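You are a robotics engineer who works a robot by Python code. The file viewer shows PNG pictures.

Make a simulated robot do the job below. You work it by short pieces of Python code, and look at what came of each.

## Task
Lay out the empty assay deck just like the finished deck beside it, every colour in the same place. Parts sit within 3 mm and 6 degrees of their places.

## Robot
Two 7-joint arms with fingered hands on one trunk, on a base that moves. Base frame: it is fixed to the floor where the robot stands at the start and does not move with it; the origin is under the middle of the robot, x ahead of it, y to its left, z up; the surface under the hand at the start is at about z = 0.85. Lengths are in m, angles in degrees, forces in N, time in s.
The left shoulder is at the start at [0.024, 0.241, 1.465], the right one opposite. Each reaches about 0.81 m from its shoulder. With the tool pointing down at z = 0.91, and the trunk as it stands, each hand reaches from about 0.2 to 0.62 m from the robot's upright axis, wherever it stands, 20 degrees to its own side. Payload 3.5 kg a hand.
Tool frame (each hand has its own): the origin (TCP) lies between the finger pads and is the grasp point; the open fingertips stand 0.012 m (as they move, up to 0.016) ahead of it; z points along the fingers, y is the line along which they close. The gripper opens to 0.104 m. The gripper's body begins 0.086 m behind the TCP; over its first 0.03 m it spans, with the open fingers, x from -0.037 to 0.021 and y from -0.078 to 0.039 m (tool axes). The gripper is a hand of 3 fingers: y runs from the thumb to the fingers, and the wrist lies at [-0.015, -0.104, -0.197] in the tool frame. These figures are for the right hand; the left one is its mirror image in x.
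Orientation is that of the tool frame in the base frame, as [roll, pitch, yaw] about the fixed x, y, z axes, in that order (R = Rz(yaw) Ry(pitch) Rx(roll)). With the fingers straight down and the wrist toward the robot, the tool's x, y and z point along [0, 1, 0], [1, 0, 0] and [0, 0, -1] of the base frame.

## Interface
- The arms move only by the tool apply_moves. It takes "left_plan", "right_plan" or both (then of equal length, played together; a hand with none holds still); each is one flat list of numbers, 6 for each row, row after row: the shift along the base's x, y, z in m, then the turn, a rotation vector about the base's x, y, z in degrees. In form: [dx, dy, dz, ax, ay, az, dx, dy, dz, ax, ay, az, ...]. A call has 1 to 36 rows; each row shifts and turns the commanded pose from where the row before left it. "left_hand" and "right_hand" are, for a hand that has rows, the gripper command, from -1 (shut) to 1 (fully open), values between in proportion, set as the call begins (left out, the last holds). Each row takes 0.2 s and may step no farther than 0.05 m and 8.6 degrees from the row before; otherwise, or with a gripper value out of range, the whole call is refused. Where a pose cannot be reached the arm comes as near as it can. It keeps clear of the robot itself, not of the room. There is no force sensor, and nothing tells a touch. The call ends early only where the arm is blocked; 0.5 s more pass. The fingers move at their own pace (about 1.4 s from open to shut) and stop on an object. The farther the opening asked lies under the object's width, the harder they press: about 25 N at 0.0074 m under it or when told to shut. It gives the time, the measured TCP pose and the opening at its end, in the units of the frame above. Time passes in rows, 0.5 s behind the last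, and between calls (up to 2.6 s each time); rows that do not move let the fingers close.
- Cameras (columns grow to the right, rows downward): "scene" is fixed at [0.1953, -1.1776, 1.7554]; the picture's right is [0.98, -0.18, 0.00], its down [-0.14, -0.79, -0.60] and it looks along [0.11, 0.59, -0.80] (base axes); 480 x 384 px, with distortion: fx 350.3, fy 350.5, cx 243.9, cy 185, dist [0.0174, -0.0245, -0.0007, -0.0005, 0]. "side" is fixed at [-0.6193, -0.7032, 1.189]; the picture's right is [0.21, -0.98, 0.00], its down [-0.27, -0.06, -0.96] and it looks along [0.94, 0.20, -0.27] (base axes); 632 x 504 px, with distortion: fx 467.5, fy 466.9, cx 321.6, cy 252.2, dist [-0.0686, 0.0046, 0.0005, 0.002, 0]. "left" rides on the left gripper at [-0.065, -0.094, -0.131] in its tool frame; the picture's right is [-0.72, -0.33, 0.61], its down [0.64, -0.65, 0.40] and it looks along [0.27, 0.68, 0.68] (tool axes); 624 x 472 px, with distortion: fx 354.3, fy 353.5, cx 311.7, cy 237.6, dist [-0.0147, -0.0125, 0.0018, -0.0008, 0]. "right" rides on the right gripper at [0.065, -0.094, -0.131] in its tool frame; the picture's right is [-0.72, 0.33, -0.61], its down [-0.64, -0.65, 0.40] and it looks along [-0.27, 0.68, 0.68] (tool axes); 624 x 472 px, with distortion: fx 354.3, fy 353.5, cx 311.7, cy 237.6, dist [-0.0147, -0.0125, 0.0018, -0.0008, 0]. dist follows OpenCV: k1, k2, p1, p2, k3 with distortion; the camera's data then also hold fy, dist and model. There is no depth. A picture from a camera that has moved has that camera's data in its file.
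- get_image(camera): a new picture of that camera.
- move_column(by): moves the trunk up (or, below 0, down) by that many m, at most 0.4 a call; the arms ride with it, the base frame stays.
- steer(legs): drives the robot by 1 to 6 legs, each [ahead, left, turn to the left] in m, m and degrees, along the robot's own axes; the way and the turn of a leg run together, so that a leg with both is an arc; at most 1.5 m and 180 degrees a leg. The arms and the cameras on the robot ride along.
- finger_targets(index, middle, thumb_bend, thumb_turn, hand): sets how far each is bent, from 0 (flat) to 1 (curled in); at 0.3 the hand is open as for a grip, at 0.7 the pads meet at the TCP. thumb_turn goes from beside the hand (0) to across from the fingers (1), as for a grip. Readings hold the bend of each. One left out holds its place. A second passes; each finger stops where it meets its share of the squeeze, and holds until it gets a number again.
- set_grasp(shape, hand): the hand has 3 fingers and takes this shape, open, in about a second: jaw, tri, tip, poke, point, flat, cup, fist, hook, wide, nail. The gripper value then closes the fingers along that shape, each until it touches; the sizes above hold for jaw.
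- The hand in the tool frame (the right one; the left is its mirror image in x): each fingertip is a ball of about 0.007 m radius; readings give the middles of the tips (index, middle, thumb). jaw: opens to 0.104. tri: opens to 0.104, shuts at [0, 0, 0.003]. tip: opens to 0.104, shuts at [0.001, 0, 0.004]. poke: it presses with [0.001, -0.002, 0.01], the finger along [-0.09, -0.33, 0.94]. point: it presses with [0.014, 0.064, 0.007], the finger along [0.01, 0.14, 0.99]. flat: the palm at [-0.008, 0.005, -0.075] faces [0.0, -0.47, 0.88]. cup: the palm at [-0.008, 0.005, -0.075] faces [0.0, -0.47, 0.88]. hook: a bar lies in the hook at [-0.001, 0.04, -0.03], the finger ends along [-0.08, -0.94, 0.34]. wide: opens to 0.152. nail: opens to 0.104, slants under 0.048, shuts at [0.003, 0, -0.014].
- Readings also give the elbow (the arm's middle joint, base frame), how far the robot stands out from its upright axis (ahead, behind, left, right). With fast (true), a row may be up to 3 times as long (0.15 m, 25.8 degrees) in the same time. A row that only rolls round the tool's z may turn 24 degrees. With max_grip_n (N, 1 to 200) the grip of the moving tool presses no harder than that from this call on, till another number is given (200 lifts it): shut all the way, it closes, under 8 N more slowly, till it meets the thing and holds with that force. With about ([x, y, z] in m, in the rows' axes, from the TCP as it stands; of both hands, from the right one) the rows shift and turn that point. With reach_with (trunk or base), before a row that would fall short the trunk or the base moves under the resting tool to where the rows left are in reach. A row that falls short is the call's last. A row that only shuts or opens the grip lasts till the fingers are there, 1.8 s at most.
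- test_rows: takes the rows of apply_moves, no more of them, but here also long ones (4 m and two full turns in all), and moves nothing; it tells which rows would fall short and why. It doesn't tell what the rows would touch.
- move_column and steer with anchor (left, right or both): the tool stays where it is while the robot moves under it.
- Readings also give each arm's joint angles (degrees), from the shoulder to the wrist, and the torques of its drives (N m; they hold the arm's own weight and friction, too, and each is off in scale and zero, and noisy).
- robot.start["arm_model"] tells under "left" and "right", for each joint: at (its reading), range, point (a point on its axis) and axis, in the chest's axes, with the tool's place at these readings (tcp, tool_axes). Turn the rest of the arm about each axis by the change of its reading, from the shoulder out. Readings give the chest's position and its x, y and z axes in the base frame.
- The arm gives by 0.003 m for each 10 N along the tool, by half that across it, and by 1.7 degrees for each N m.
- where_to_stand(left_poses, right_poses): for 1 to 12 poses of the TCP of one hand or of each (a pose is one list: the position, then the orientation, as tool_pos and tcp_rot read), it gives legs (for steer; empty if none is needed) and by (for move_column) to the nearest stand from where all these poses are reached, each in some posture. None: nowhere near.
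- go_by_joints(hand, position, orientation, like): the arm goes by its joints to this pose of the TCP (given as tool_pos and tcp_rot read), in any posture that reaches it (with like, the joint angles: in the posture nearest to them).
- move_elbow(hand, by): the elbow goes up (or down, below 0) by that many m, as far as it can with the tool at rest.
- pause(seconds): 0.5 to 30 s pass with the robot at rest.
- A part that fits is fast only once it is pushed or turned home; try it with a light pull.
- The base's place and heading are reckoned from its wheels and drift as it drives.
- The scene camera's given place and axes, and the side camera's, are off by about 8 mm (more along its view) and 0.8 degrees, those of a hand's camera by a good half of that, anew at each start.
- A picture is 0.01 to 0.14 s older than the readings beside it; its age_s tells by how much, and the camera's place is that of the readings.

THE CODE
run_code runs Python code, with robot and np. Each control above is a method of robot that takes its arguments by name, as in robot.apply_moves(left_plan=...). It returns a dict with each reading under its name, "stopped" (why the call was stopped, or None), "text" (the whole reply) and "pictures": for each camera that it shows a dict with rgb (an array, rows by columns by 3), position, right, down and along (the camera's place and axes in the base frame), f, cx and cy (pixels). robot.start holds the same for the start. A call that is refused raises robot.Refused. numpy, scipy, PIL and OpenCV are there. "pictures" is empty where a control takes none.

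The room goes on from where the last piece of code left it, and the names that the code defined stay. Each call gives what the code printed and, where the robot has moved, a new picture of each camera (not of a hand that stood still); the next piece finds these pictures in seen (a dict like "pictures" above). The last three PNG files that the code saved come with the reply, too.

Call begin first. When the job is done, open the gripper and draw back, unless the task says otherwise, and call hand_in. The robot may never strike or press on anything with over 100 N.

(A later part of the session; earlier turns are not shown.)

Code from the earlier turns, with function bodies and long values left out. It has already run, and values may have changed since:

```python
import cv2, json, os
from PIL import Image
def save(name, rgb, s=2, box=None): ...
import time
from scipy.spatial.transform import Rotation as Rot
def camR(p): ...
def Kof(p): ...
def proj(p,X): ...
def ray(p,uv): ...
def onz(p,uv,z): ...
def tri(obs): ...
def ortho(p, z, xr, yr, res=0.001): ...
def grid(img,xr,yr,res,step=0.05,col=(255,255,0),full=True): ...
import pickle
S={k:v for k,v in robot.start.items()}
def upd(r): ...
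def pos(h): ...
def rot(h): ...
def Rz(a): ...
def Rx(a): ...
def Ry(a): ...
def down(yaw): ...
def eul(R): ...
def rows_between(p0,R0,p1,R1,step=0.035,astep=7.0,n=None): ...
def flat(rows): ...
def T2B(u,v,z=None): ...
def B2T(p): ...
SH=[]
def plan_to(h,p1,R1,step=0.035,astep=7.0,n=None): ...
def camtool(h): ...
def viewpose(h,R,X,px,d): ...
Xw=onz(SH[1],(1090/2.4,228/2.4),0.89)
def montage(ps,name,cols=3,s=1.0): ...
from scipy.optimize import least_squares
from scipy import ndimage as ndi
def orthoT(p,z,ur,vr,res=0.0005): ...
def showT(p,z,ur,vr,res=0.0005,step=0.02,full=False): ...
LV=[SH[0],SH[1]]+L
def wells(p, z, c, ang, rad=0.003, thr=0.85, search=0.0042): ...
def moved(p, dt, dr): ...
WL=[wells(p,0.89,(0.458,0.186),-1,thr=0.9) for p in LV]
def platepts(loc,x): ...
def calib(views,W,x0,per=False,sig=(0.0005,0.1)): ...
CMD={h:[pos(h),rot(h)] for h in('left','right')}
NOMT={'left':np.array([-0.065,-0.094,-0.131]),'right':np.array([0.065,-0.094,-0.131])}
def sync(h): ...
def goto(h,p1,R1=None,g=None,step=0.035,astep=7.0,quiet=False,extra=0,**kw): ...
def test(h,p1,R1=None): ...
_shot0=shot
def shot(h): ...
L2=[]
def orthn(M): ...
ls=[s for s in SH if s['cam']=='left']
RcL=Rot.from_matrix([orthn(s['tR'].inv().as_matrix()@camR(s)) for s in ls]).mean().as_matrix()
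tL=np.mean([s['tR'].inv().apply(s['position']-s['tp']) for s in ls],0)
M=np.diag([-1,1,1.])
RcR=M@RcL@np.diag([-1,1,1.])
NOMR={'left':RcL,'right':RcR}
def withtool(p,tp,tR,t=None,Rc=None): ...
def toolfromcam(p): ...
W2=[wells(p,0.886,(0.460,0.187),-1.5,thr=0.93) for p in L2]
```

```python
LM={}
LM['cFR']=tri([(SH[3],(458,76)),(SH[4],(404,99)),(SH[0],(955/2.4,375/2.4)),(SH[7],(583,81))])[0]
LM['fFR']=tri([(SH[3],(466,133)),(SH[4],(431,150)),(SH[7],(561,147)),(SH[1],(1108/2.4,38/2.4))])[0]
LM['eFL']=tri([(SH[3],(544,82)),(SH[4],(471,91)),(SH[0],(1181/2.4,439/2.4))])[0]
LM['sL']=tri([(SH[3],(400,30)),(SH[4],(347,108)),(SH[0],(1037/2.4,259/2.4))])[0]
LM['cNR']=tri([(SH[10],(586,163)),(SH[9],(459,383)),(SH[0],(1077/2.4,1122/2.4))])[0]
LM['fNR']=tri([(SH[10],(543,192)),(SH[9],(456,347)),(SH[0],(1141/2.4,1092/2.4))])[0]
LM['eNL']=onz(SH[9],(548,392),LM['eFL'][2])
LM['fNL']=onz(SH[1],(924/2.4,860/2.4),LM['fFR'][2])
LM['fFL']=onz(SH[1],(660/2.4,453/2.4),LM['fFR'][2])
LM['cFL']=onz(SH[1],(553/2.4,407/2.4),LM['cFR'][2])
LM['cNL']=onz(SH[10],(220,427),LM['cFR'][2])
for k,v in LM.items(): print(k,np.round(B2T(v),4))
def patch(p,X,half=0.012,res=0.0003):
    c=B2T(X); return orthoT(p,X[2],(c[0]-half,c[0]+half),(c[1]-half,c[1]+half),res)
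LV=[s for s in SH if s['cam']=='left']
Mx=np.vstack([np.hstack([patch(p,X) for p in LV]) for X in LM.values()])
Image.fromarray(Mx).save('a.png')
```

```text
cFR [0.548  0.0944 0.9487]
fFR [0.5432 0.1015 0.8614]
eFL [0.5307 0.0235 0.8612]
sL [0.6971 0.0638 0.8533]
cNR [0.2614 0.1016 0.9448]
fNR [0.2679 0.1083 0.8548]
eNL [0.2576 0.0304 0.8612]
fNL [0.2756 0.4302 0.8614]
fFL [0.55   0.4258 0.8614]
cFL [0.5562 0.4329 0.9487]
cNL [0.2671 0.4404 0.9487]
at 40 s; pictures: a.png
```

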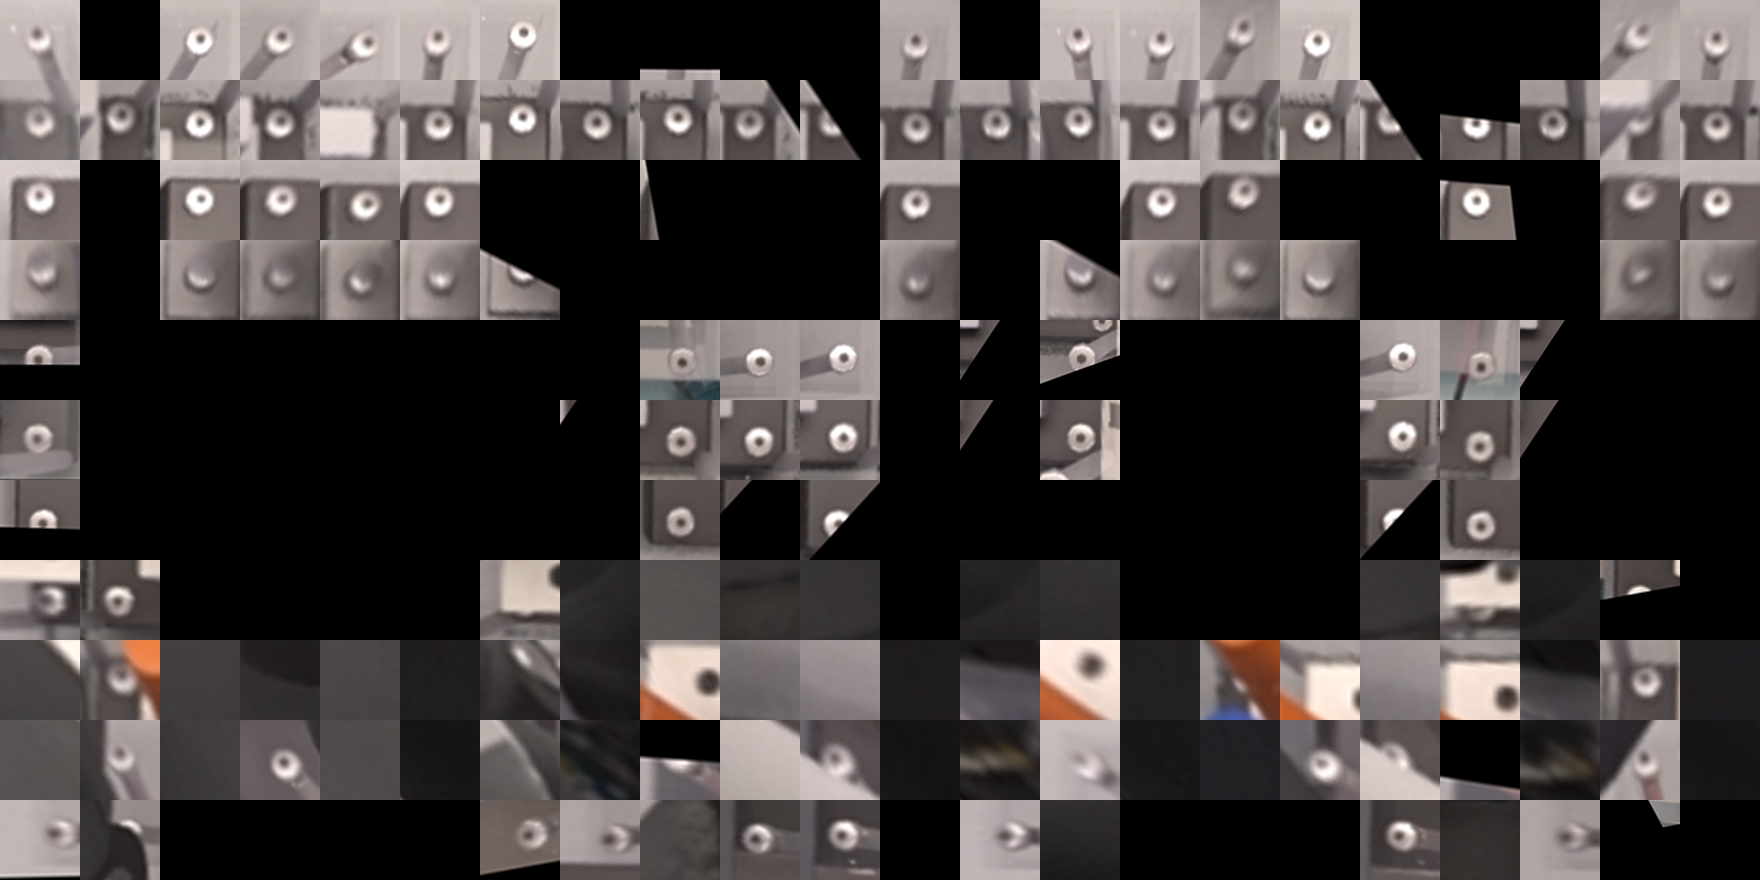

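```python
def subpeak(w):
    a,b=np.unravel_index(w.argmax(),w.shape)
    if min(a,b)==0 or a==w.shape[0]-1 or b==w.shape[1]-1: return None
    da=0.5*(w[a-1,b]-w[a+1,b])/(w[a-1,b]-2*w[a,b]+w[a+1,b]); db=0.5*(w[a,b-1]-w[a,b+1])/(w[a,b-1]-2*w[a,b]+w[a,b+1])
    return a+da,b+db,w.max()
def findspot(p,X,kind='screw',search=0.005,thr=0.6,r=None):
    res=0.0002; Rw=0.0052 if kind=='screw' else r+0.002; n=int(Rw/res); k=int(search/res); half=(n+k)*res
    c=B2T(X); ur=(c[0]-half-res,c[0]+half); vr=(c[1]-half-res,c[1]+half)
    uv0=proj(p,X)
    if not(8<uv0[0]<616 and 8<uv0[1]<464): return None
    im=orthoT(p,X[2],ur,vr,res).astype(np.float32).mean(2)
    yy,xx=np.mgrid[-n:n+1,-n:n+1]; rr=np.hypot(xx,yy)*res
    if kind=='screw': t=((rr>0.0015)&(rr<0.0042)).astype(np.float32)
    elif kind=='dark': t=(rr>r).astype(np.float32)
    else: t=(rr<r).astype(np.float32)
    t=ndi.gaussian_filter(t,3)
    m=cv2.matchTemplate(im,t,cv2.TM_CCOEFF_NORMED,mask=(rr<=Rw).astype(np.float32)); m=np.nan_to_num(m,nan=0,posinf=0,neginf=0)
    s=subpeak(m)
    if s is None or s[2]<thr: return None
    return proj(p,T2B(ur[1]-(s[0]+n)*res,vr[1]-(s[1]+n)*res,X[2])),s[2]
def wells2(p,z,c,ang,thr=0.93):
    loc,uv=wells(p,z,c,ang,thr=thr,search=0.004)
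    if len(loc)<20: return loc[:0],uv[:0]
    H,inl=cv2.findHomography(loc,uv,cv2.RANSAC,0.35); inl=inl.ravel()>0
    return loc[inl],uv[inl]
LV=[s for s in SH if s['cam']=='left']
pre=lambda p: moved(p,np.array([-0.001,-0.003,0.0005]),np.radians([-0.3,0.2,0.44]))
WA=[wells2(pre(p),0.883,(0.462,0.185),-1.4) for p in LV]; print([len(w[0]) for w in WA])
OB=[]
for k,p in enumerate(LV):
    for nm,X in LM.items():
        if nm=='sL': continue
        s=findspot(p,X,thr=0.7)
        if s: OB.append((k,nm,s[0]))
print(len(OB))
def bundle(views,W,OB,LM0,x0,sp=0.0005,sa=0.05,verbose=True):
    names=sorted({o[1] for o in OB}); nl=len(names); nv=len(views)
    byv=[[(names.index(o[1]),o[2]) for o in OB if o[0]==k] for k in range(nv)]
    def f(x):
        r=[]; Lm=x[10:10+3*nl].reshape(-1,3); e=x[10+3*nl:].reshape(-1,6)
        for k,p in enumerate(views):
            q=moved(p,x[4:7]+e[k,:3],x[7:10]+e[k,3:])
            if W is not None and len(W[k][0]): r.append((proj(q,platepts(W[k][0],x))-W[k][1]).ravel()/0.3)
            if byv[k]: r.append((proj(q,Lm[[b[0] for b in byv[k]]])-np.array([b[1] for b in byv[k]])).ravel()/0.25)
        r+= [x[4:7]/0.004,x[7:10]/np.radians(0.5),(e[:,:3]/sp).ravel(),(e[:,3:]/np.radians(sa)).ravel(),(Lm-np.array([LM0[n] for n in names])).ravel()/0.03,(x[:4]-x0)/np.array([.05,.05,.05,10])]
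        return np.concatenate(r)
    xi=np.r_[x0,np.zeros(6),np.ravel([LM0[n] for n in names]),np.zeros(6*nv)]
    s=least_squares(f,xi,loss='soft_l1',f_scale=1.5,x_scale='jac'); x=s.x
    sd=np.sqrt(np.diag(np.linalg.inv(s.jac.T@s.jac)))
    Lm=x[10:10+3*nl].reshape(-1,3); e=x[10+3*nl:].reshape(-1,6)
    print('plate',np.round(x[:4],4),'dt',np.round(x[4:7]*1000,2),'+-',np.round(sd[4:7]*1000,2),'dr',np.round(np.degrees(x[7:10]),3),'+-',np.round(np.degrees(sd[7:10]),3))
    print('view rms',np.round(e[:,:3].std(0)*1000,2),np.round(np.degrees(e[:,3:].std(0)),3),'cost',s.cost)
    if verbose:
        for i,n in enumerate(names):
            rs=[proj(moved(views[o[0]],x[4:7]+e[o[0],:3],x[7:10]+e[o[0],3:]),Lm[i])-o[2] for o in OB if o[1]==n]
            print(n,np.round(B2T(Lm[i]),4),len(rs),np.round(np.sqrt(np.mean(np.square(rs))),2))
        print(np.round(np.c_[e[:,:3]*1000,np.degrees(e[:,3:])],2))
    return x[4:7],x[7:10],dict(zip(names,Lm)),e,x[:4]
resL=bundle(LV,WA,OB,LM,np.array([0.462,0.185,0.883,-1.4]))
```

```text
[96, 96, 57, 60, 60, 95, 65, 94, 84, 96, 96, 92, 96, 96, 96, 96, 67, 96, 83, 96, 96, 91]
48
plate [ 0.4623  0.1855  0.8834 -1.5138] dt [-1.55 -1.62  0.08] +- [0.56 0.41 0.55] dr [-0.023  0.075  0.408] +- [0.054 0.037 0.064]
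view rms [0.47 0.52 0.45] [0.033 0.024 0.029] cost 119.91755288668588
cFL [0.557  0.4312 0.9503] 2 0.06
cFR [0.548  0.095  0.9503] 3 0.07
cNL [0.2709 0.437  0.9523] 3 0.04
cNR [0.2619 0.1033 0.9526] 3 0.02
eFL [0.5301 0.0245 0.8625] 10 0.08
eNL [0.2554 0.0313 0.8598] 2 0.01
fFL [0.5511 0.424  0.8619] 1 0.0
fFR [0.542  0.1023 0.8626] 16 0.07
fNL [0.2769 0.4318 0.8619] 1 0.0
fNR [0.2683 0.1094 0.8624] 7 0.11
[[-0.2   0.56  0.02 -0.04 -0.   -0.01]
 [ 0.2   0.22  0.53 -0.05  0.   -0.02]
 [-0.42  0.42 -0.48 -0.01 -0.    0.05]
 [ 0.13  0.27 -0.1  -0.04 -0.01 -0.02]
 [-1.19 -0.71  0.84  0.02 -0.06 -0.  ]
 [ 0.23 -0.18  0.55  0.01  0.    0.01]
 [ 0.05  0.82  1.09 -0.02 -0.01  0.05]
 [-0.58 -0.09  0.15  0.01 -0.03  0.04]
 [ 0.09  0.53  0.1  -0.06 -0.01 -0.02]
 [ 0.77 -1.13  0.1   0.04  0.04 -0.01]
 [ 0.26  0.09 -0.25  0.    0.01 -0.01]
 [-0.15 -0.67 -0.26  0.03  0.01 -0.  ]
 [-0.29 -0.08  0.17 -0.01  0.   -0.05]
 [-0.74  0.   -0.34  0.01 -0.    0.03]
 [-0.56  0.25  0.16 -0.02 -0.03  0.  ]
 [ 0.61  0.79 -0.41 -0.06  0.04 -0.02]
 [ 0.45 -0.9  -0.03  0.03  0.03 -0.02]
 [ 0.71 -0.01 -0.03  0.02  0.03  0.07]
 [-0.01 -0.19 -0.51  0.04 -0.03  0.03]
 [-0.11 -0.43 -0.53  0.04  0.   -0.01]
 [-0.05  0.39 -0.75 -0.    0.01 -0.02]
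 [ 0.39 -0.46  0.44  0.01  0.01 -0.02]]
at 40 s; pictures: none, as the robot has not moved
```

```python
A0=-24.75
CAL={'left':(resL[0],resL[1]),'right':(np.zeros(3),np.zeros(3))}
def cal(p): return moved(p,*CAL[p['cam']]) if p['cam'] in CAL and not p.get('fixed') else p
LM.update(resL[2])
for k,v in LM.items(): print(k,np.round(B2T(v),4))
CT={h:(NOMT[h],NOMR[h]) for h in NOMT}
Xd=T2B(0.39,-0.125,0.861)
RV=[]
for yaw,pit,rol,X,px,d in [(-25,10,0,Xd,(170,230),0.48),(-25,25,0,Xd,(170,200),0.45),(10,15,0,Xd,(170,210),0.46),(30,5,0,Xd,(170,220),0.46),(0,0,15,Xd,(150,280),0.42),(0,20,-20,Xd,(170,200),0.48),(-50,15,0,Xd,(170,220),0.46),(-25,0,0,Xd,(150,280),0.36),(-25,35,10,Xd,(180,150),0.42),(-70,10,0,Xd,(170,230),0.46)]:
    R=down(yaw)*Rx(pit)*Ry(rol); p1=viewpose('right',R,X,px,d); p1[2]=max(p1[2],1.0)
    t=test('right',p1,R); print(yaw,pit,rol,np.round(B2T(p1),3),t)
    if 'every' not in t: continue
    goto('right',p1,R,extra=2); RV.append(shot('right'))
montage(RV,'a.png',cols=3,s=1)
```

```text
cFR [0.5455 0.1088 0.9503]
fFR [0.5392 0.116  0.8626]
eFL [0.5293 0.0379 0.8625]
sL [0.6952 0.0814 0.8533]
cNR [0.2592 0.1099 0.9526]
fNR [0.2654 0.1162 0.8624]
eNL [0.2546 0.0377 0.8598]
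fNL [0.2659 0.4387 0.8619]
fFL [0.5402 0.4378 0.8619]
cFL [0.5459 0.4451 0.9503]
cNL [0.2598 0.4437 0.9523]
-25 10 0 [ 0.282 -0.204  1.161] right hand would fall short: row 4, 5, 6, 7, 8 (row 4: joint 4 at its end (1 is at the shoulder); short by 0.019 m and 2.0 degrees; the last pose is in reach with the trunk moved by 0.15 m; with reach_with the robot looks for a place from which the rows are in reach)
-25 25 0 [ 0.34  -0.226  1.144] right hand would fall short: row 8 (row 8: joint 4 at its end (1 is at the shoulder); short by 0.01 m and 2.0 degrees; the last pose is in reach with the trunk moved by 0.05 m; with reach_with the robot looks for a place from which the rows are in reach)
10 15 0 [ 0.367 -0.256  1.144] every row is in reach
right err mm [ 0.7 -1.2  0.3] deg [-0.   0.  -0.1] w 0.1038
30 5 0 [ 0.384 -0.284  1.128] every row is in reach
right err mm [ 1.4 -1.7 -0.5] deg [0.22 0.01 0.3 ] w 0.1038
0 0 15 [ 0.369 -0.269  1.089] every row is in reach
right err mm [ 1.3  0.6 -0. ] deg [ 0.1  -0.1  -0.03] w 0.1038
0 20 -20 [ 0.325 -0.164  1.186] right hand would fall short: row 3, 4, 5, 6, 7, 8 (row 3: joint 4 at its end (1 is at the shoulder); short by 0.006 m and 1.0 degrees; the last pose is in reach with the trunk moved by 0.1 m; with reach_with the robot looks for a place from which the rows are in reach)
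-50 15 0 [ 0.277 -0.167  1.147] right hand would fall short: row 3, 4, 5, 6, 7, 8 (row 3: joint 4 at its end (1 is at the shoulder); short by 0.009 m and 3.0 degrees; the last pose is in reach with the trunk moved by 0.15 m; with reach_with the robot looks for a place from which the rows are in reach)
-25 0 0 [ 0.335 -0.184  1.058] every row is in reach
right err mm [-0.7 -1.8 -0.8] deg [-0.08 -0.18  0.1 ] w 0.1038
-25 35 10 [ 0.327 -0.279  1.092] every row is in reach
right err mm [ 41.7  73.7 -32.7] deg [-21.57 -25.62   3.01] w 0.1038
-70 10 0 [ 0.263 -0.109  1.143] right hand would fall short: row 1, 2, 3, 4, 8 (row 1: joint 4 at its end (1 is at the shoulder); short by 0.022 m and 5.0 degrees; no clear posture reaches the last pose from here; it does with the base -0.071 m ahead and 0.071 to the left; it does with the tool turned by [-14.0, 5.0, -2.0] degrees about the base axes; with reach_with the robot looks for a place from which the rows are in reach)
at 46 s; pictures: scene, right, side, a.png
```

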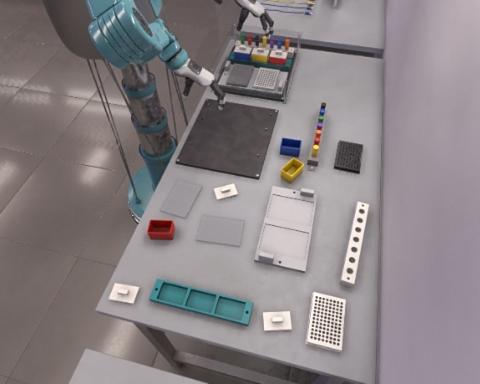

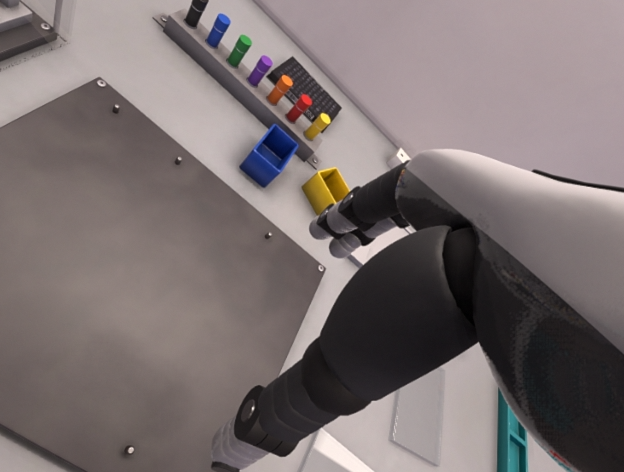

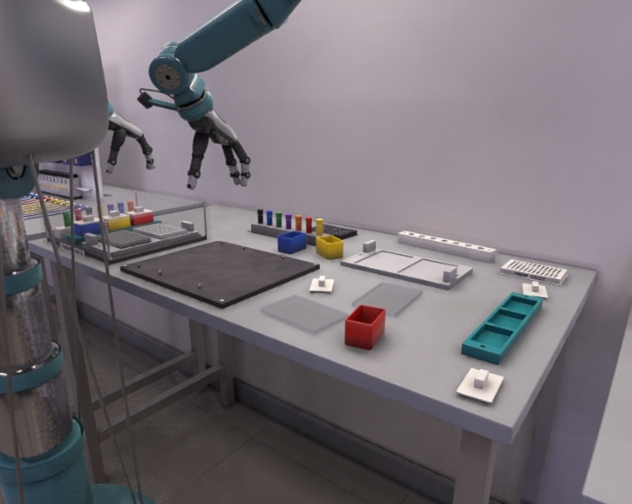

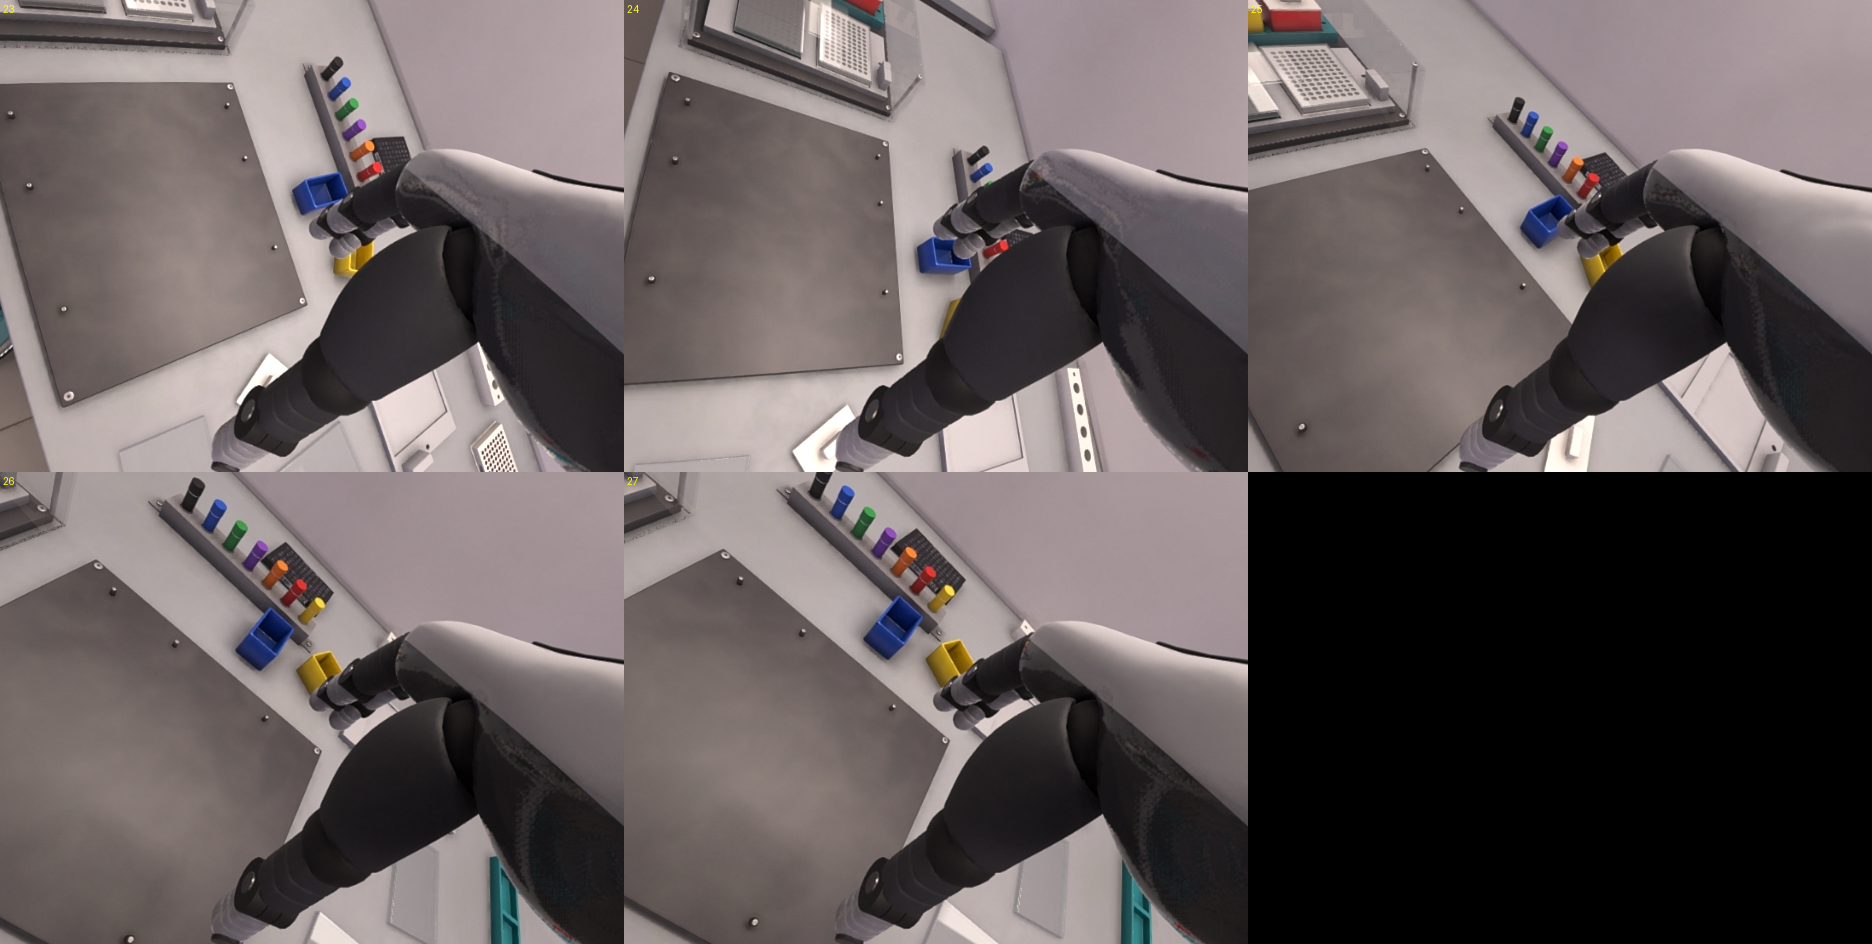

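```python
def head(r): 
    return '\n'.join(l for l in r['text'].split('\n') if not any(l.startswith(k) for k in ('left_','right_','time_s','chest','trunk travel','robot x','stands out')))
def goto(h,p1,R1=None,g=None,step=0.035,astep=7.0,quiet=False,extra=0,tol=0.006,**kw):
    p0,R0=CMD[h]; p1=np.array(p1,float)
    if R1 is None: R1=R0
    rows=rows_between(p0,R0,p1,R1,step,astep)+[np.zeros(6)]*extra
    for i in range(0,len(rows),36):
        a={h+'_plan':flat(rows[i:i+36])}
        if g is not None: a[h+'_hand']=g
        r=upd(robot.apply_moves(**a,**kw))
        if r['stopped'] or 'short' in r['text']: break
    CMD[h]=[p1,R1]
    e=(pos(h)-p1)*1000; ea=(rot(h)*R1.inv()).as_rotvec(degrees=True)
    bad=bool(r['stopped']) or 'short' in r['text'] or np.linalg.norm(e)>tol*1000
    if not quiet or bad: print(h,'err mm',np.round(e,1),'deg',np.round(ea,2),'w',S[h+'_grip_width'])
    if bad:
        print('!!',head(r))
        if r['stopped'] or 'short' in r['text']: sync(h)
    r['bad']=bad
    return r
print(pos('right'),eul(rot('right')),S['right_joint angles'])
r=upd(robot.apply_moves(right_plan=[0]*6)); print(r['text'])
sync('right')
```

```text
[ 0.2219 -0.3168  1.0596] [-177.4, -0.9, 65.0] [54.0, 77.7, -118.2, 143.3, -4.9, -77.9, 119.5]
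time_s: 46.7
left_tool_pos: [0.4489, 0.0229, 1.0554]
left_tcp_rot: [-179.8, 0.0, 67.2]
left_grip_width: 0.1037
left_shape: jaw
left_bend: [0.3, 0.3, 0.3, 0.97]
left_fingertips: [[-0.0059, 0.0582, 0.0033], [0.0109, 0.059, 0.0041], [-0.0003, -0.0588, 0.0008]]
left_joint angles: [61.2, 23.5, -94.1, 96.5, 26.4, -59.7, 67.2]
left_joint torques: [12.79, -1.03, 5.46, 2.46, -0.59, 0.16, -0.06]
left_elbow: [0.2723, 0.334, 1.3242]
right_tool_pos: [0.2244, -0.3168, 1.0583]
right_tcp_rot: [-177.4, -0.9, 65.0]
right_grip_width: 0.1038
right_shape: jaw
right_bend: [0.3, 0.3, 0.3, 0.97]
right_fingertips: [[0.0064, 0.0584, 0.003], [-0.0114, 0.0589, 0.004], [-0.0001, -0.0588, 0.0024]]
right_joint angles: [54.0, 77.7, -118.2, 143.3, -4.9, -77.9, 119.5]
right_joint torques: [3.39, 3.0, 1.24, 3.2, -0.48, -0.22, 0.09]
right_elbow: [0.0866, -0.5304, 1.4058]
right joints allow a turn about the tool's z of: [70.0, -60.0]
trunk travel left (down, up): [-0.559, 0.195]
robot x, y, heading: [-0.0028, 0.0005, 0.2]
stands out: [0.526, 0.24, 0.395, 0.595]
chest position: [0.0039, 0.0008, 1.4667]
chest axes: [[0.9999, 0.0, -0.0103], [0.0, 1.0, -0.0001], [0.0103, 0.0001, 0.9999]]
at 47 s; pictures: scene, side
```

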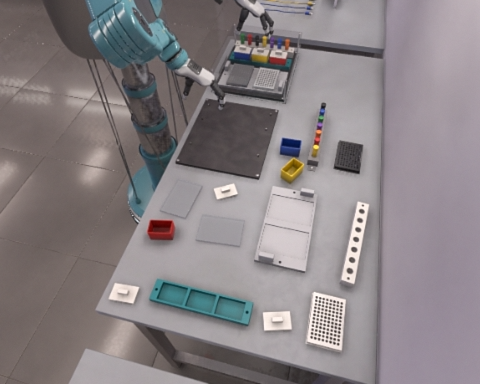

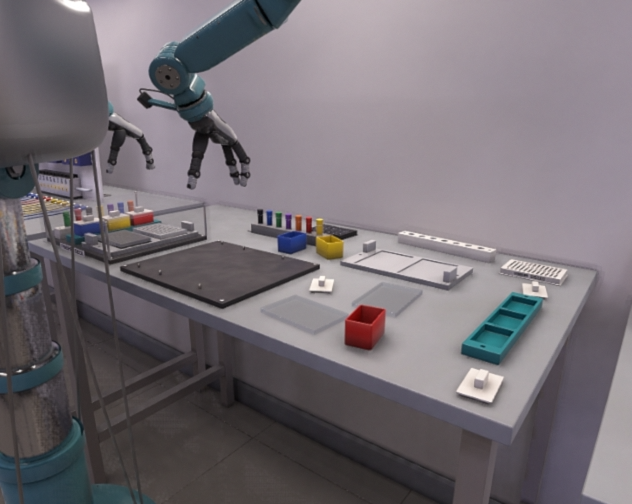

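```python
r=goto('right',T2B(0.40,-0.22,1.03),down(-15)*Rx(10))
for yaw,pit,rol,X,px,d in [(-25,25,0,T2B(0.46,-0.125,0.861),(170,250),0.36),(-25,35,10,T2B(0.42,-0.15,0.861),(150,250),0.40),(0,25,-15,T2B(0.46,-0.16,0.861),(170,250),0.38),(45,20,0,T2B(0.42,-0.1,0.861),(170,220),0.40),(25,30,15,T2B(0.40,-0.1,0.861),(150,240),0.38),(-25,10,-20,T2B(0.52,-0.2,0.861),(200,200),0.36),(-45,20,0,T2B(0.5,-0.25,0.861),(170,250),0.36),(-70,15,0,T2B(0.45,-0.35,0.861),(170,250),0.38),(-50,25,0,T2B(0.36,-0.46,0.861),(170,250),0.36),(-70,10,0,T2B(0.6,-0.45,0.861),(170,250),0.40)]:
    R=down(yaw)*Rx(pit)*Ry(rol); p1=viewpose('right',R,X,px,d); p1[2]=max(p1[2],0.99)
    t=test('right',p1,R); print(yaw,pit,rol,np.round(B2T(p1),3),t[:120])
    if 'every' not in t: continue
    goto('right',p1,R,extra=2); RV.append(shot('right'))
montage(RV[5:],'a.png',cols=3,s=1)
print(S['right_joint angles'],S['right_elbow'])
```

```text
right err mm [ 0.7  1.5 -0.7] deg [ 0.09  0.7  -0.2 ] w 0.1038
-25 25 0 [ 0.462 -0.189  1.061] every row is in reach
right err mm [0.5 2.5 0.6] deg [0.22 0.23 0.  ] w 0.1038
-25 35 10 [ 0.462 -0.266  1.082] every row is in reach
right err mm [-0.3  3.4  0.6] deg [ 0.1  -0.07 -0.03] w 0.1038
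0 25 -15 [ 0.468 -0.167  1.09 ] every row is in reach
right err mm [-0.2  0.5 -0.7] deg [-0.06  0.22 -0.41] w 0.1038
45 20 0 [ 0.483 -0.172  1.095] every row is in reach
right err mm [-0.6  2.5 -0.2] deg [-0.07  0.07 -0.1 ] w 0.1038
25 30 15 [ 0.508 -0.179  1.055] every row is in reach
right err mm [-0.6  2.9  2.4] deg [-0.02  0.23 -0.02] w 0.1038
-25 10 -20 [ 0.423 -0.217  1.049] every row is in reach
right err mm [-0.3  0.8  0.3] deg [ 0.01  0.07 -0.34] w 0.1038
-45 20 0 [ 0.463 -0.304  1.061] every row is in reach
right err mm [1.3 0.9 1.2] deg [ 0.14  0.14 -0.1 ] w 0.1038
-70 15 0 [ 0.378 -0.368  1.078] every row is in reach
right err mm [-1.3 -0.  -1.2] deg [ 0.28  0.1  -0.2 ] w 0.1038
-50 25 0 [ 0.334 -0.519  1.061] every row is in reach
right err mm [-0.3 -1.2 -0.2] deg [-0.08 -0.06 -0.3 ] w 0.1038
-70 10 0 [ 0.51  -0.45   1.093] every row is in reach
right err mm [-1.4  0.6  0.4] deg [ 0.28  0.1  -0.2 ] w 0.1038
[66.5, 98.1, -100.9, 99.7, 54.1, -51.5, 92.4] [0.009, -0.5435, 1.4662]
at 64 s; pictures: scene, right, side, a.png
```

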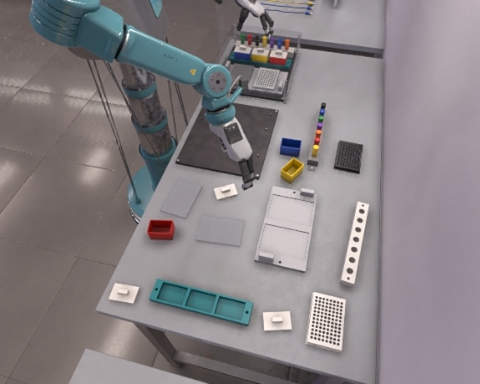

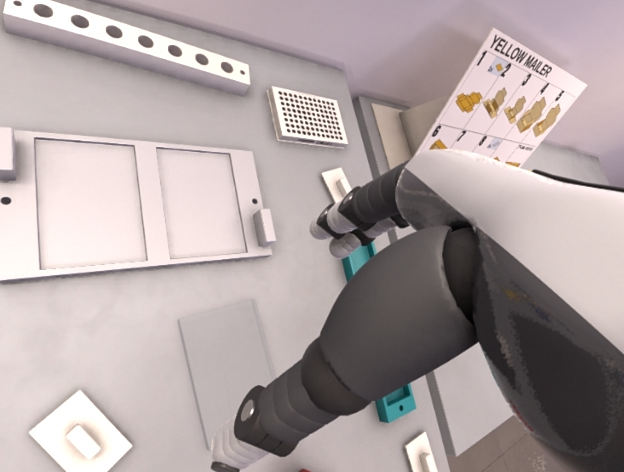

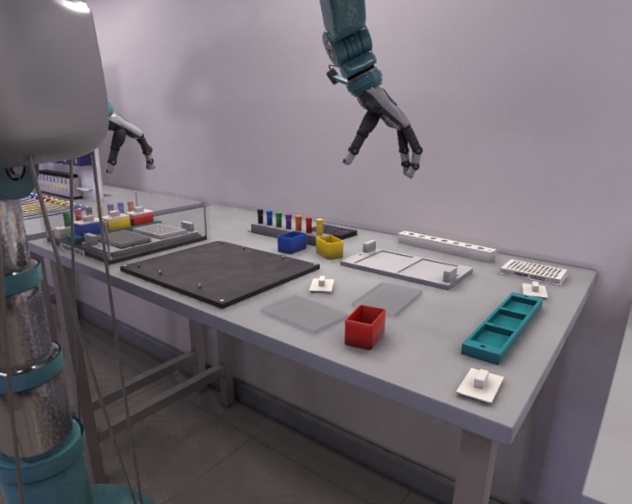

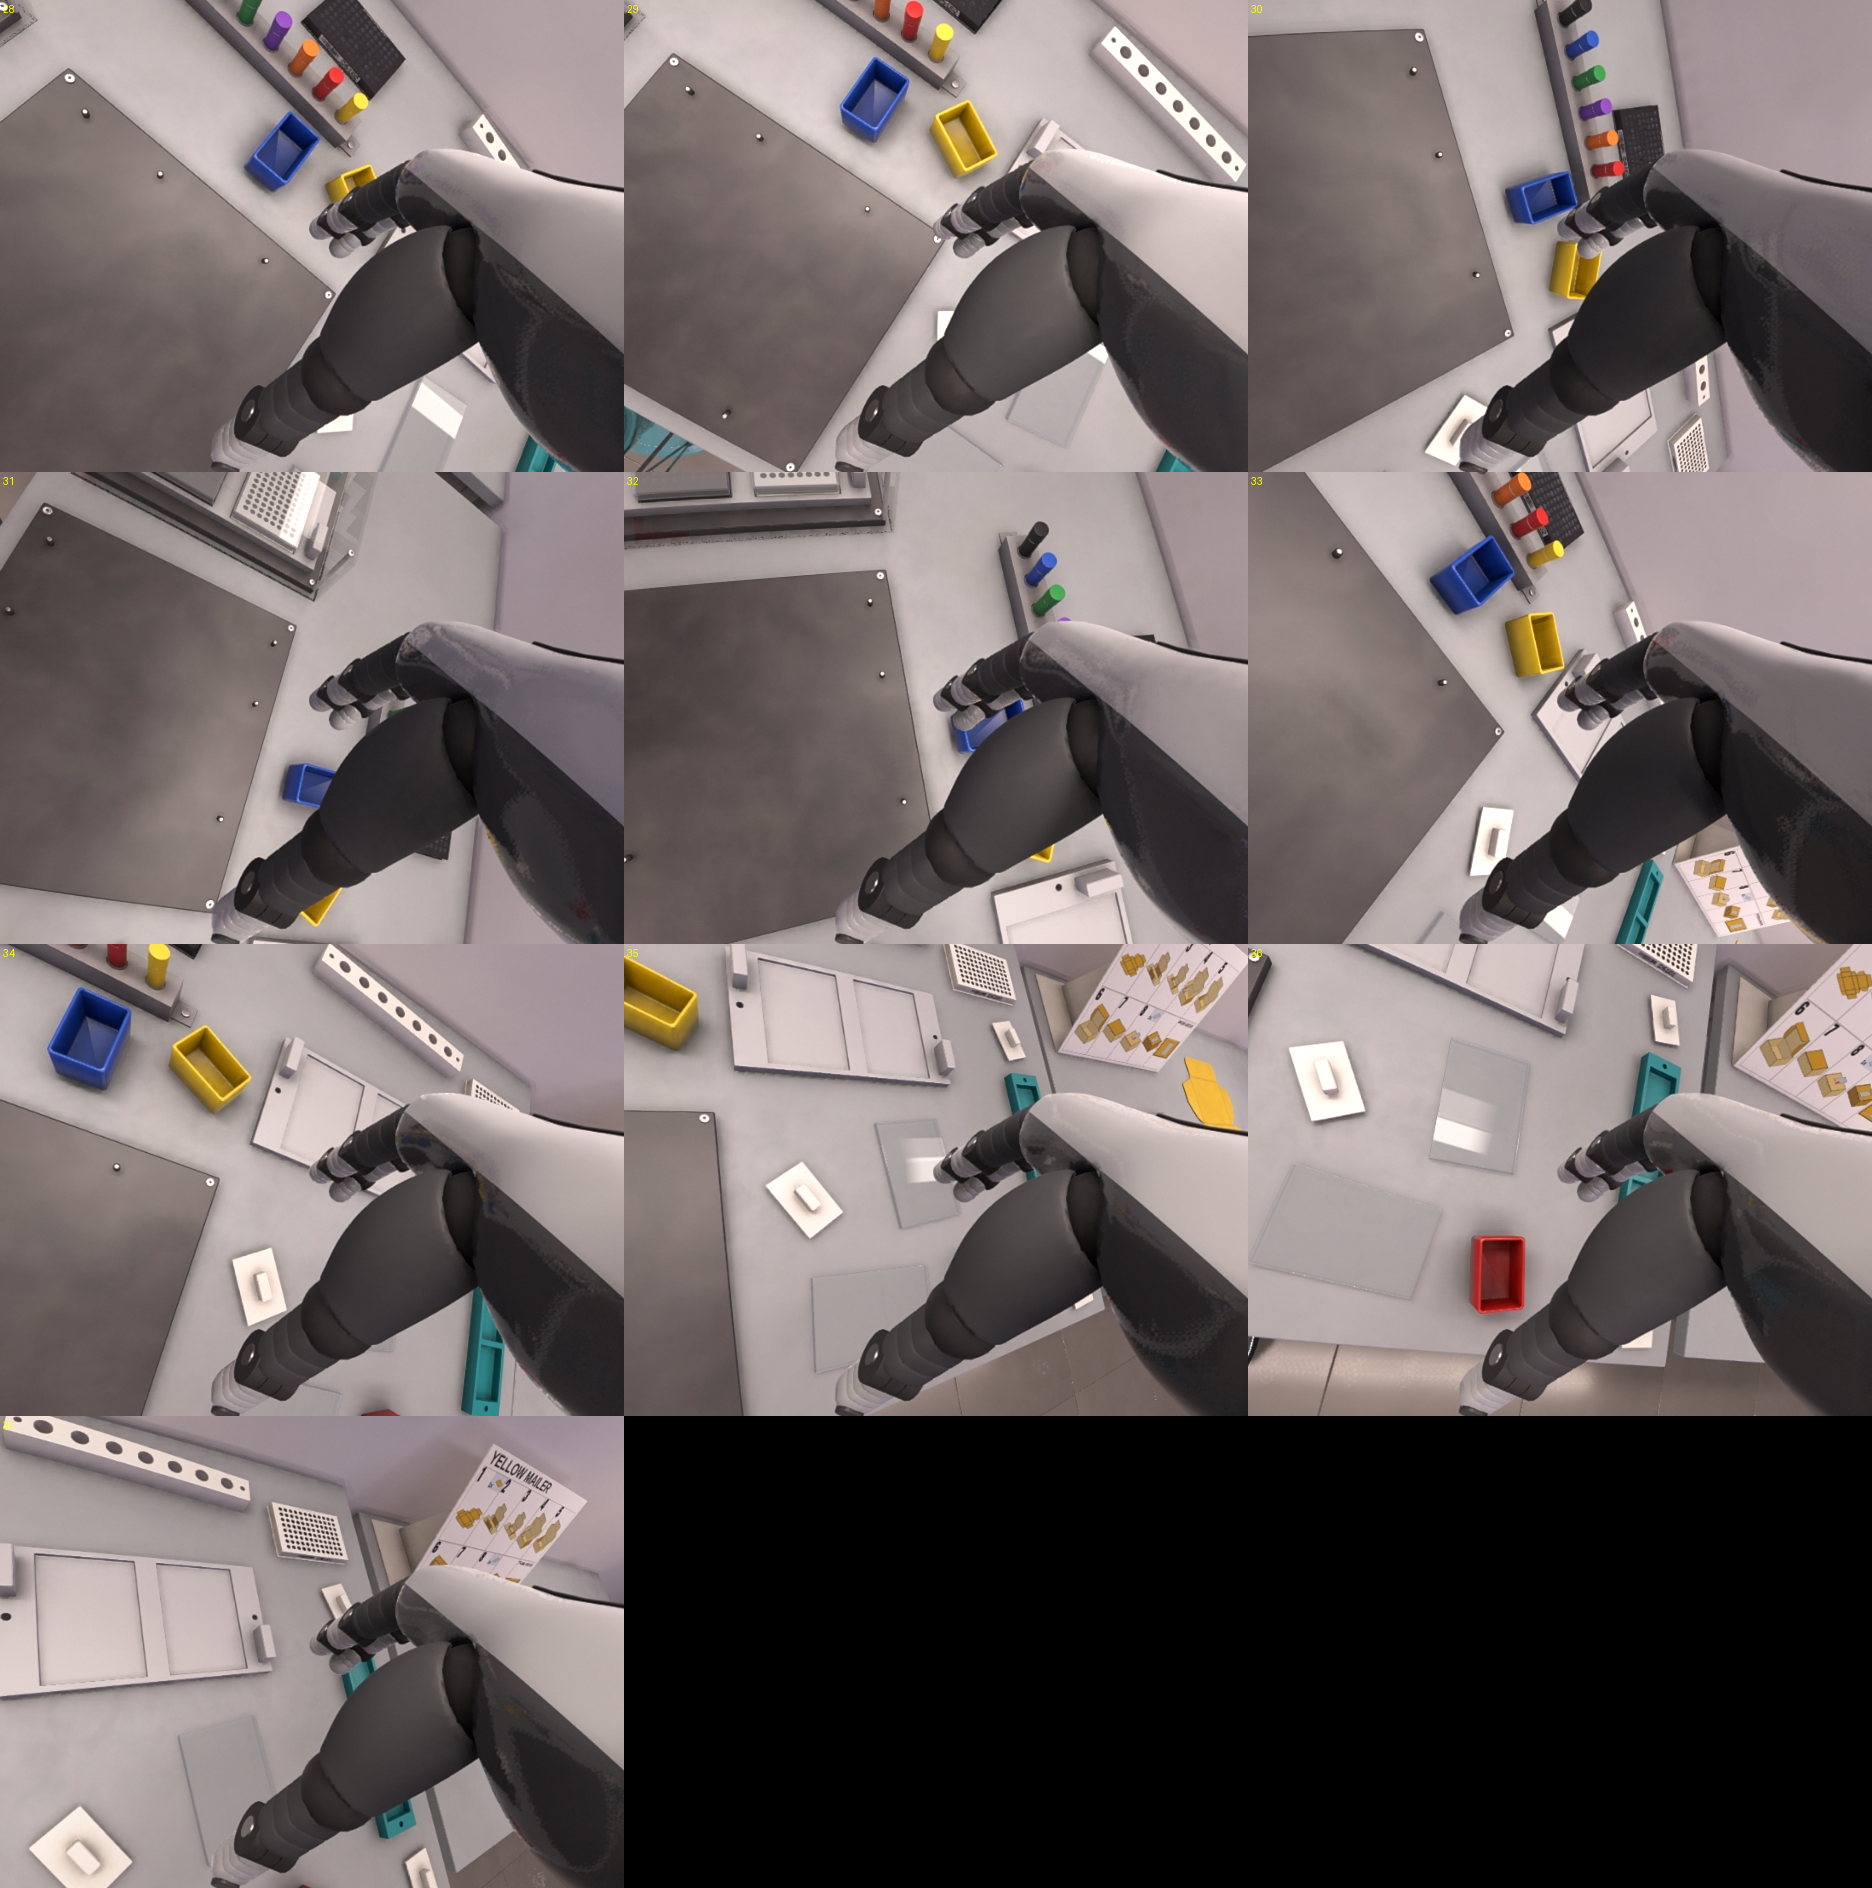

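```python
s23=SH[23]
for nm,uv in dict(pN1=(11,114),pN2=(29,185),pN3=(63,309),pF1=(227,105),pF2=(245,158),pF3=(275,247)).items(): LM[nm]=onz(s23,uv,0.869)
LM['eFR']=onz(s23,(302,301),0.8624); LM['eNR']=onz(s23,(68,396),0.8624)
names=['eFL','eFR','eNL','eNR','fFR','fNR','cFR','pN1','pN2','pN3','pF1','pF2','pF3']
Mx=np.vstack([np.hstack([patch(p,LM[n]) for p in RV]) for n in names])
Image.fromarray(Mx).save('a.png')
for n in names: print(n,np.round(B2T(LM[n]),4))
```

```text
eFL [0.5293 0.0379 0.8625]
eFR [ 0.5233 -0.2876  0.8624]
eNL [0.2546 0.0377 0.8598]
eNR [ 0.2468 -0.2867  0.8624]
fFR [0.5392 0.116  0.8626]
fNR [0.2654 0.1162 0.8624]
cFR [0.5455 0.1088 0.9503]
pN1 [0.2648 0.0046 0.869 ]
pN2 [ 0.264  -0.0743  0.869 ]
pN3 [ 0.2632 -0.205   0.869 ]
pF1 [0.5055 0.0037 0.869 ]
pF2 [ 0.5061 -0.0759  0.869 ]
pF3 [ 0.5066 -0.2057  0.869 ]
at 64 s; pictures: a.png
```

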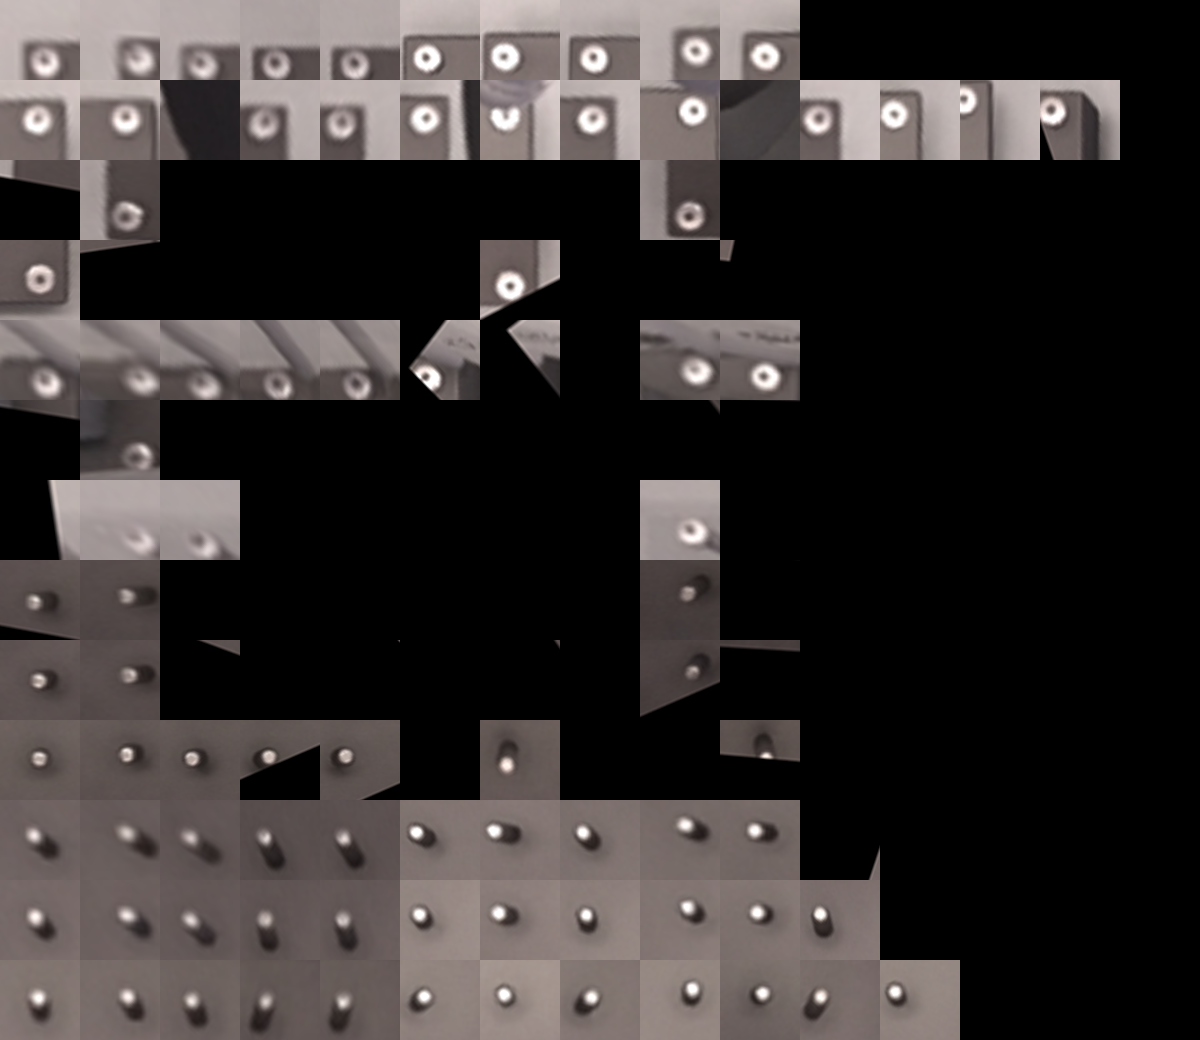

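```python
def findpin(p,X,search=0.006):
    uv0=proj(p,X)
    if not(10<uv0[0]<614 and 10<uv0[1]<462): return None
    res=0.0002; half=search+0.005; c=B2T(X); ur=(c[0]-half,c[0]+half); vr=(c[1]-half,c[1]+half)
    im=orthoT(p,X[2],ur,vr,res).astype(np.float32).mean(2)
    bg=np.median(im); g=ndi.gaussian_filter(im,5); k=int(0.005/res)
    a,b=np.unravel_index(g[k:-k,k:-k].argmax(),g[k:-k,k:-k].shape); a+=k;b+=k
    pk=g[a,b]
    if pk<bg*1.25 or bg<55: return None
    yy,xx=np.mgrid[:im.shape[0],:im.shape[1]]; near=np.hypot(yy-a,xx-b)*res<0.004
    w=np.clip(im-(bg+0.25*(pk-bg)),0,0.5*(pk-bg))*near
    ar=(w>0).sum()*res*res
    if not 5e-6<ar<32e-6: return None
    a=(w*yy).sum()/w.sum(); b=(w*xx).sum()/w.sum()
    return proj(p,T2B(ur[1]-a*res,vr[1]-b*res,X[2])),pk/bg
def detect(p,LMs,search=0.005,thr=0.65):
    out=[]
    for n,X in LMs.items():
        if n=='sL': continue
        s=findpin(p,X,search) if n[0]=='p' else findspot(p,X,search=search,thr=thr)
        if s: out.append((n,s[0]))
    return out
def bundle2(views,obs,W,LM0,x0,sp=0.00055,sa=0.04):
    names=sorted({o[0] for ob in obs for o in ob}); nl=len(names); nv=len(views)
    def f(x):
        r=[]; Lm=x[16:16+3*nl].reshape(-1,3); e=x[16+3*nl:].reshape(-1,6)
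        for k,p in enumerate(views):
            c=x[4:10] if p['cam']=='left' else x[10:16]
            q=moved(p,c[:3]+e[k,:3],c[3:]+e[k,3:])
            if W[k] is not None and len(W[k][0]): r.append((proj(q,platepts(W[k][0],x))-W[k][1]).ravel()/0.3)
            if obs[k]: r.append((proj(q,Lm[[names.index(b[0]) for b in obs[k]]])-np.array([b[1] for b in obs[k]])).ravel()/0.2)
        r+= [x[4:16]/np.tile([.004]*3+[np.radians(.5)]*3,2),(e[:,:3]/sp).ravel(),(e[:,3:]/np.radians(sa)).ravel(),(Lm-np.array([LM0[n] for n in names])).ravel()/0.02]
        return np.concatenate(r)
    xi=np.r_[x0,np.concatenate(CAL['left']),np.concatenate(CAL['right']),np.ravel([LM0[n] for n in names]),np.zeros(6*nv)]
    s=least_squares(f,xi,loss='soft_l1',f_scale=1.5,x_scale='jac',max_nfev=30); x=s.x
    sd=np.sqrt(np.diag(np.linalg.inv(s.jac.T@s.jac)))
    Lm=x[16:16+3*nl].reshape(-1,3); e=x[16+3*nl:].reshape(-1,6)
    print('plate',np.round(x[:4],4))
    for h,i in(('left',4),('right',10)): print(h,'dt',np.round(x[i:i+3]*1000,2),'+-',np.round(sd[i:i+3]*1000,2),'dr',np.round(np.degrees(x[i+3:i+6]),3),'+-',np.round(np.degrees(sd[i+3:i+6]),3))
    print('view rms',np.round(e[:,:3].std(0)*1000,2),np.round(np.degrees(e[:,3:].std(0)),3),'cost',s.cost)
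    for i,n in enumerate(names):
        rs=[]
        for k,p in enumerate(views):
            c=x[4:10] if p['cam']=='left' else x[10:16]
            rs+=[proj(moved(p,c[:3]+e[k,:3],c[3:]+e[k,3:]),Lm[i])-o[1] for o in obs[k] if o[0]==n]
        print(n,np.round(B2T(Lm[i]),4),len(rs),np.round(np.sqrt(np.mean(np.square(rs))),2))
    return {'left':(x[4:7],x[7:10]),'right':(x[10:13],x[13:16])},dict(zip(names,Lm)),e,x[:4]
pl=B2T(np.r_[ (lambda a:[np.cos(a)*.4623-np.sin(a)*.1855,np.sin(a)*.4623+np.cos(a)*.1855])(np.radians(-23.3)),0.8834]); pl0=np.r_[pl,-0.06]; print(pl0)
RV=[s for s in SH if s['cam']=='right']
t0=time.time()
for it in range(2):
    views=LV+RV
    obs=[detect(cal(p),LM,0.007 if it==0 and p['cam']=='right' else 0.003) for p in views]
    Wl=[(w[0][::6],w[1][::6]) for w in WA]+[None]*len(RV)
    CAL,Ln,ev,pl0=bundle2(views,obs,Wl,LM,pl0); LM.update(Ln)
    print(time.time()-t0)
```

```text
[ 0.45745797  0.1971389   0.8834     -0.06      ]
plate [ 0.4576  0.1972  0.8836 -0.0337]
left dt [-1.47 -1.63  0.05] +- [0.55 0.45 0.5 ] dr [-0.018  0.037  0.384] +- [0.061 0.051 0.059]
right dt [3.9  0.18 5.48] +- [0.57 0.69 0.6 ] dr [0.448 0.037 0.063] +- [0.077 0.061 0.072]
view rms [0.43 0.57 0.39] [0.019 0.012 0.02 ] cost 76.75579363072553
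cFL [0.5456 0.4449 0.951 ] 2 0.04
cFR [0.5454 0.109  0.9508] 6 0.08
cNL [0.26   0.4451 0.9508] 4 0.05
cNR [0.2596 0.1092 0.9507] 4 0.07
eFL [0.5294 0.0381 0.8628] 17 0.06
eFR [ 0.5295 -0.2841  0.8629] 10 0.08
eNL [0.2555 0.0382 0.8624] 4 0.07
eNR [ 0.2554 -0.2846  0.8615] 1 0.0
fFL [0.5403 0.4376 0.862 ] 1 0.0
fFR [0.5393 0.1161 0.8629] 20 0.06
fNL [0.266  0.4393 0.861 ] 2 0.02
fNR [0.2656 0.1162 0.8624] 8 0.07
pF1 [0.5135 0.0071 0.8694] 11 0.08
pF2 [ 0.5135 -0.073   0.8694] 12 0.04
pF3 [ 0.5136 -0.203   0.8694] 13 0.05
pN1 [0.2716 0.007  0.8692] 3 0.05
pN2 [ 0.2715 -0.0735  0.8701] 2 0.05
pN3 [ 0.2715 -0.2034  0.8701] 5 0.04
90.7145311832428
plate [0.4577 0.1971 0.8835 0.0378]
left dt [-1.34 -1.88  0.11] +- [0.54 0.44 0.49] dr [-0.056  0.035  0.325] +- [0.057 0.05  0.054]
right dt [4.23 0.18 5.71] +- [0.54 0.64 0.57] dr [0.456 0.031 0.049] +- [0.071 0.058 0.064]
view rms [0.46 0.59 0.41] [0.021 0.012 0.022] cost 83.05548439769292
cFL [0.5455 0.4449 0.9507] 2 0.04
cFR [0.5457 0.109  0.9507] 6 0.08
cNL [0.2598 0.4447 0.9507] 4 0.05
cNR [0.2599 0.1089 0.9507] 4 0.06
eFL [0.5297 0.0381 0.8628] 21 0.06
eFR [ 0.5299 -0.2841  0.863 ] 12 0.08
eNL [0.2558 0.0379 0.8625] 4 0.04
eNR [ 0.2558 -0.2847  0.8615] 1 0.0
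fFL [0.5402 0.4376 0.8619] 1 0.0
fFR [0.5395 0.1161 0.8627] 22 0.07
fNL [0.2658 0.4391 0.8607] 2 0.02
fNR [0.2659 0.1159 0.8624] 8 0.06
pF1 [0.5138 0.0071 0.8693] 20 0.07
pF2 [ 0.5138 -0.073   0.8695] 12 0.04
pF3 [ 0.5139 -0.203   0.8695] 13 0.05
pN1 [0.2719 0.0069 0.8691] 5 0.07
pN2 [ 0.2718 -0.0736  0.8701] 2 0.06
pN3 [ 0.2719 -0.2035  0.8701] 5 0.04
130.6603147983551
at 64 s; pictures: none, as the robot has not moved
```

```python
pickle.dump(dict(CAL=CAL,LM=LM),open('cal.pkl','wb'))
ur=(0.2,0.95); vr=(-0.85,-0.05)
ims=[showT(cal(SH[i]),0.862,ur,vr,0.0009,step=0.05,full=True) for i in (37,35,36,34)]
montage(ims,'a.png',cols=2)
ur=(0.24,0.56); vr=(0.09,0.46)
ims=[showT(cal(SH[i]),z,ur,vr,0.0004,step=0.02) for i,z in ((1,0.873),(9,0.873),(21,0.88),(19,0.92))]
montage(ims,'b.png',cols=2)
```

```text
at 64 s; pictures: a.png, b.png
```

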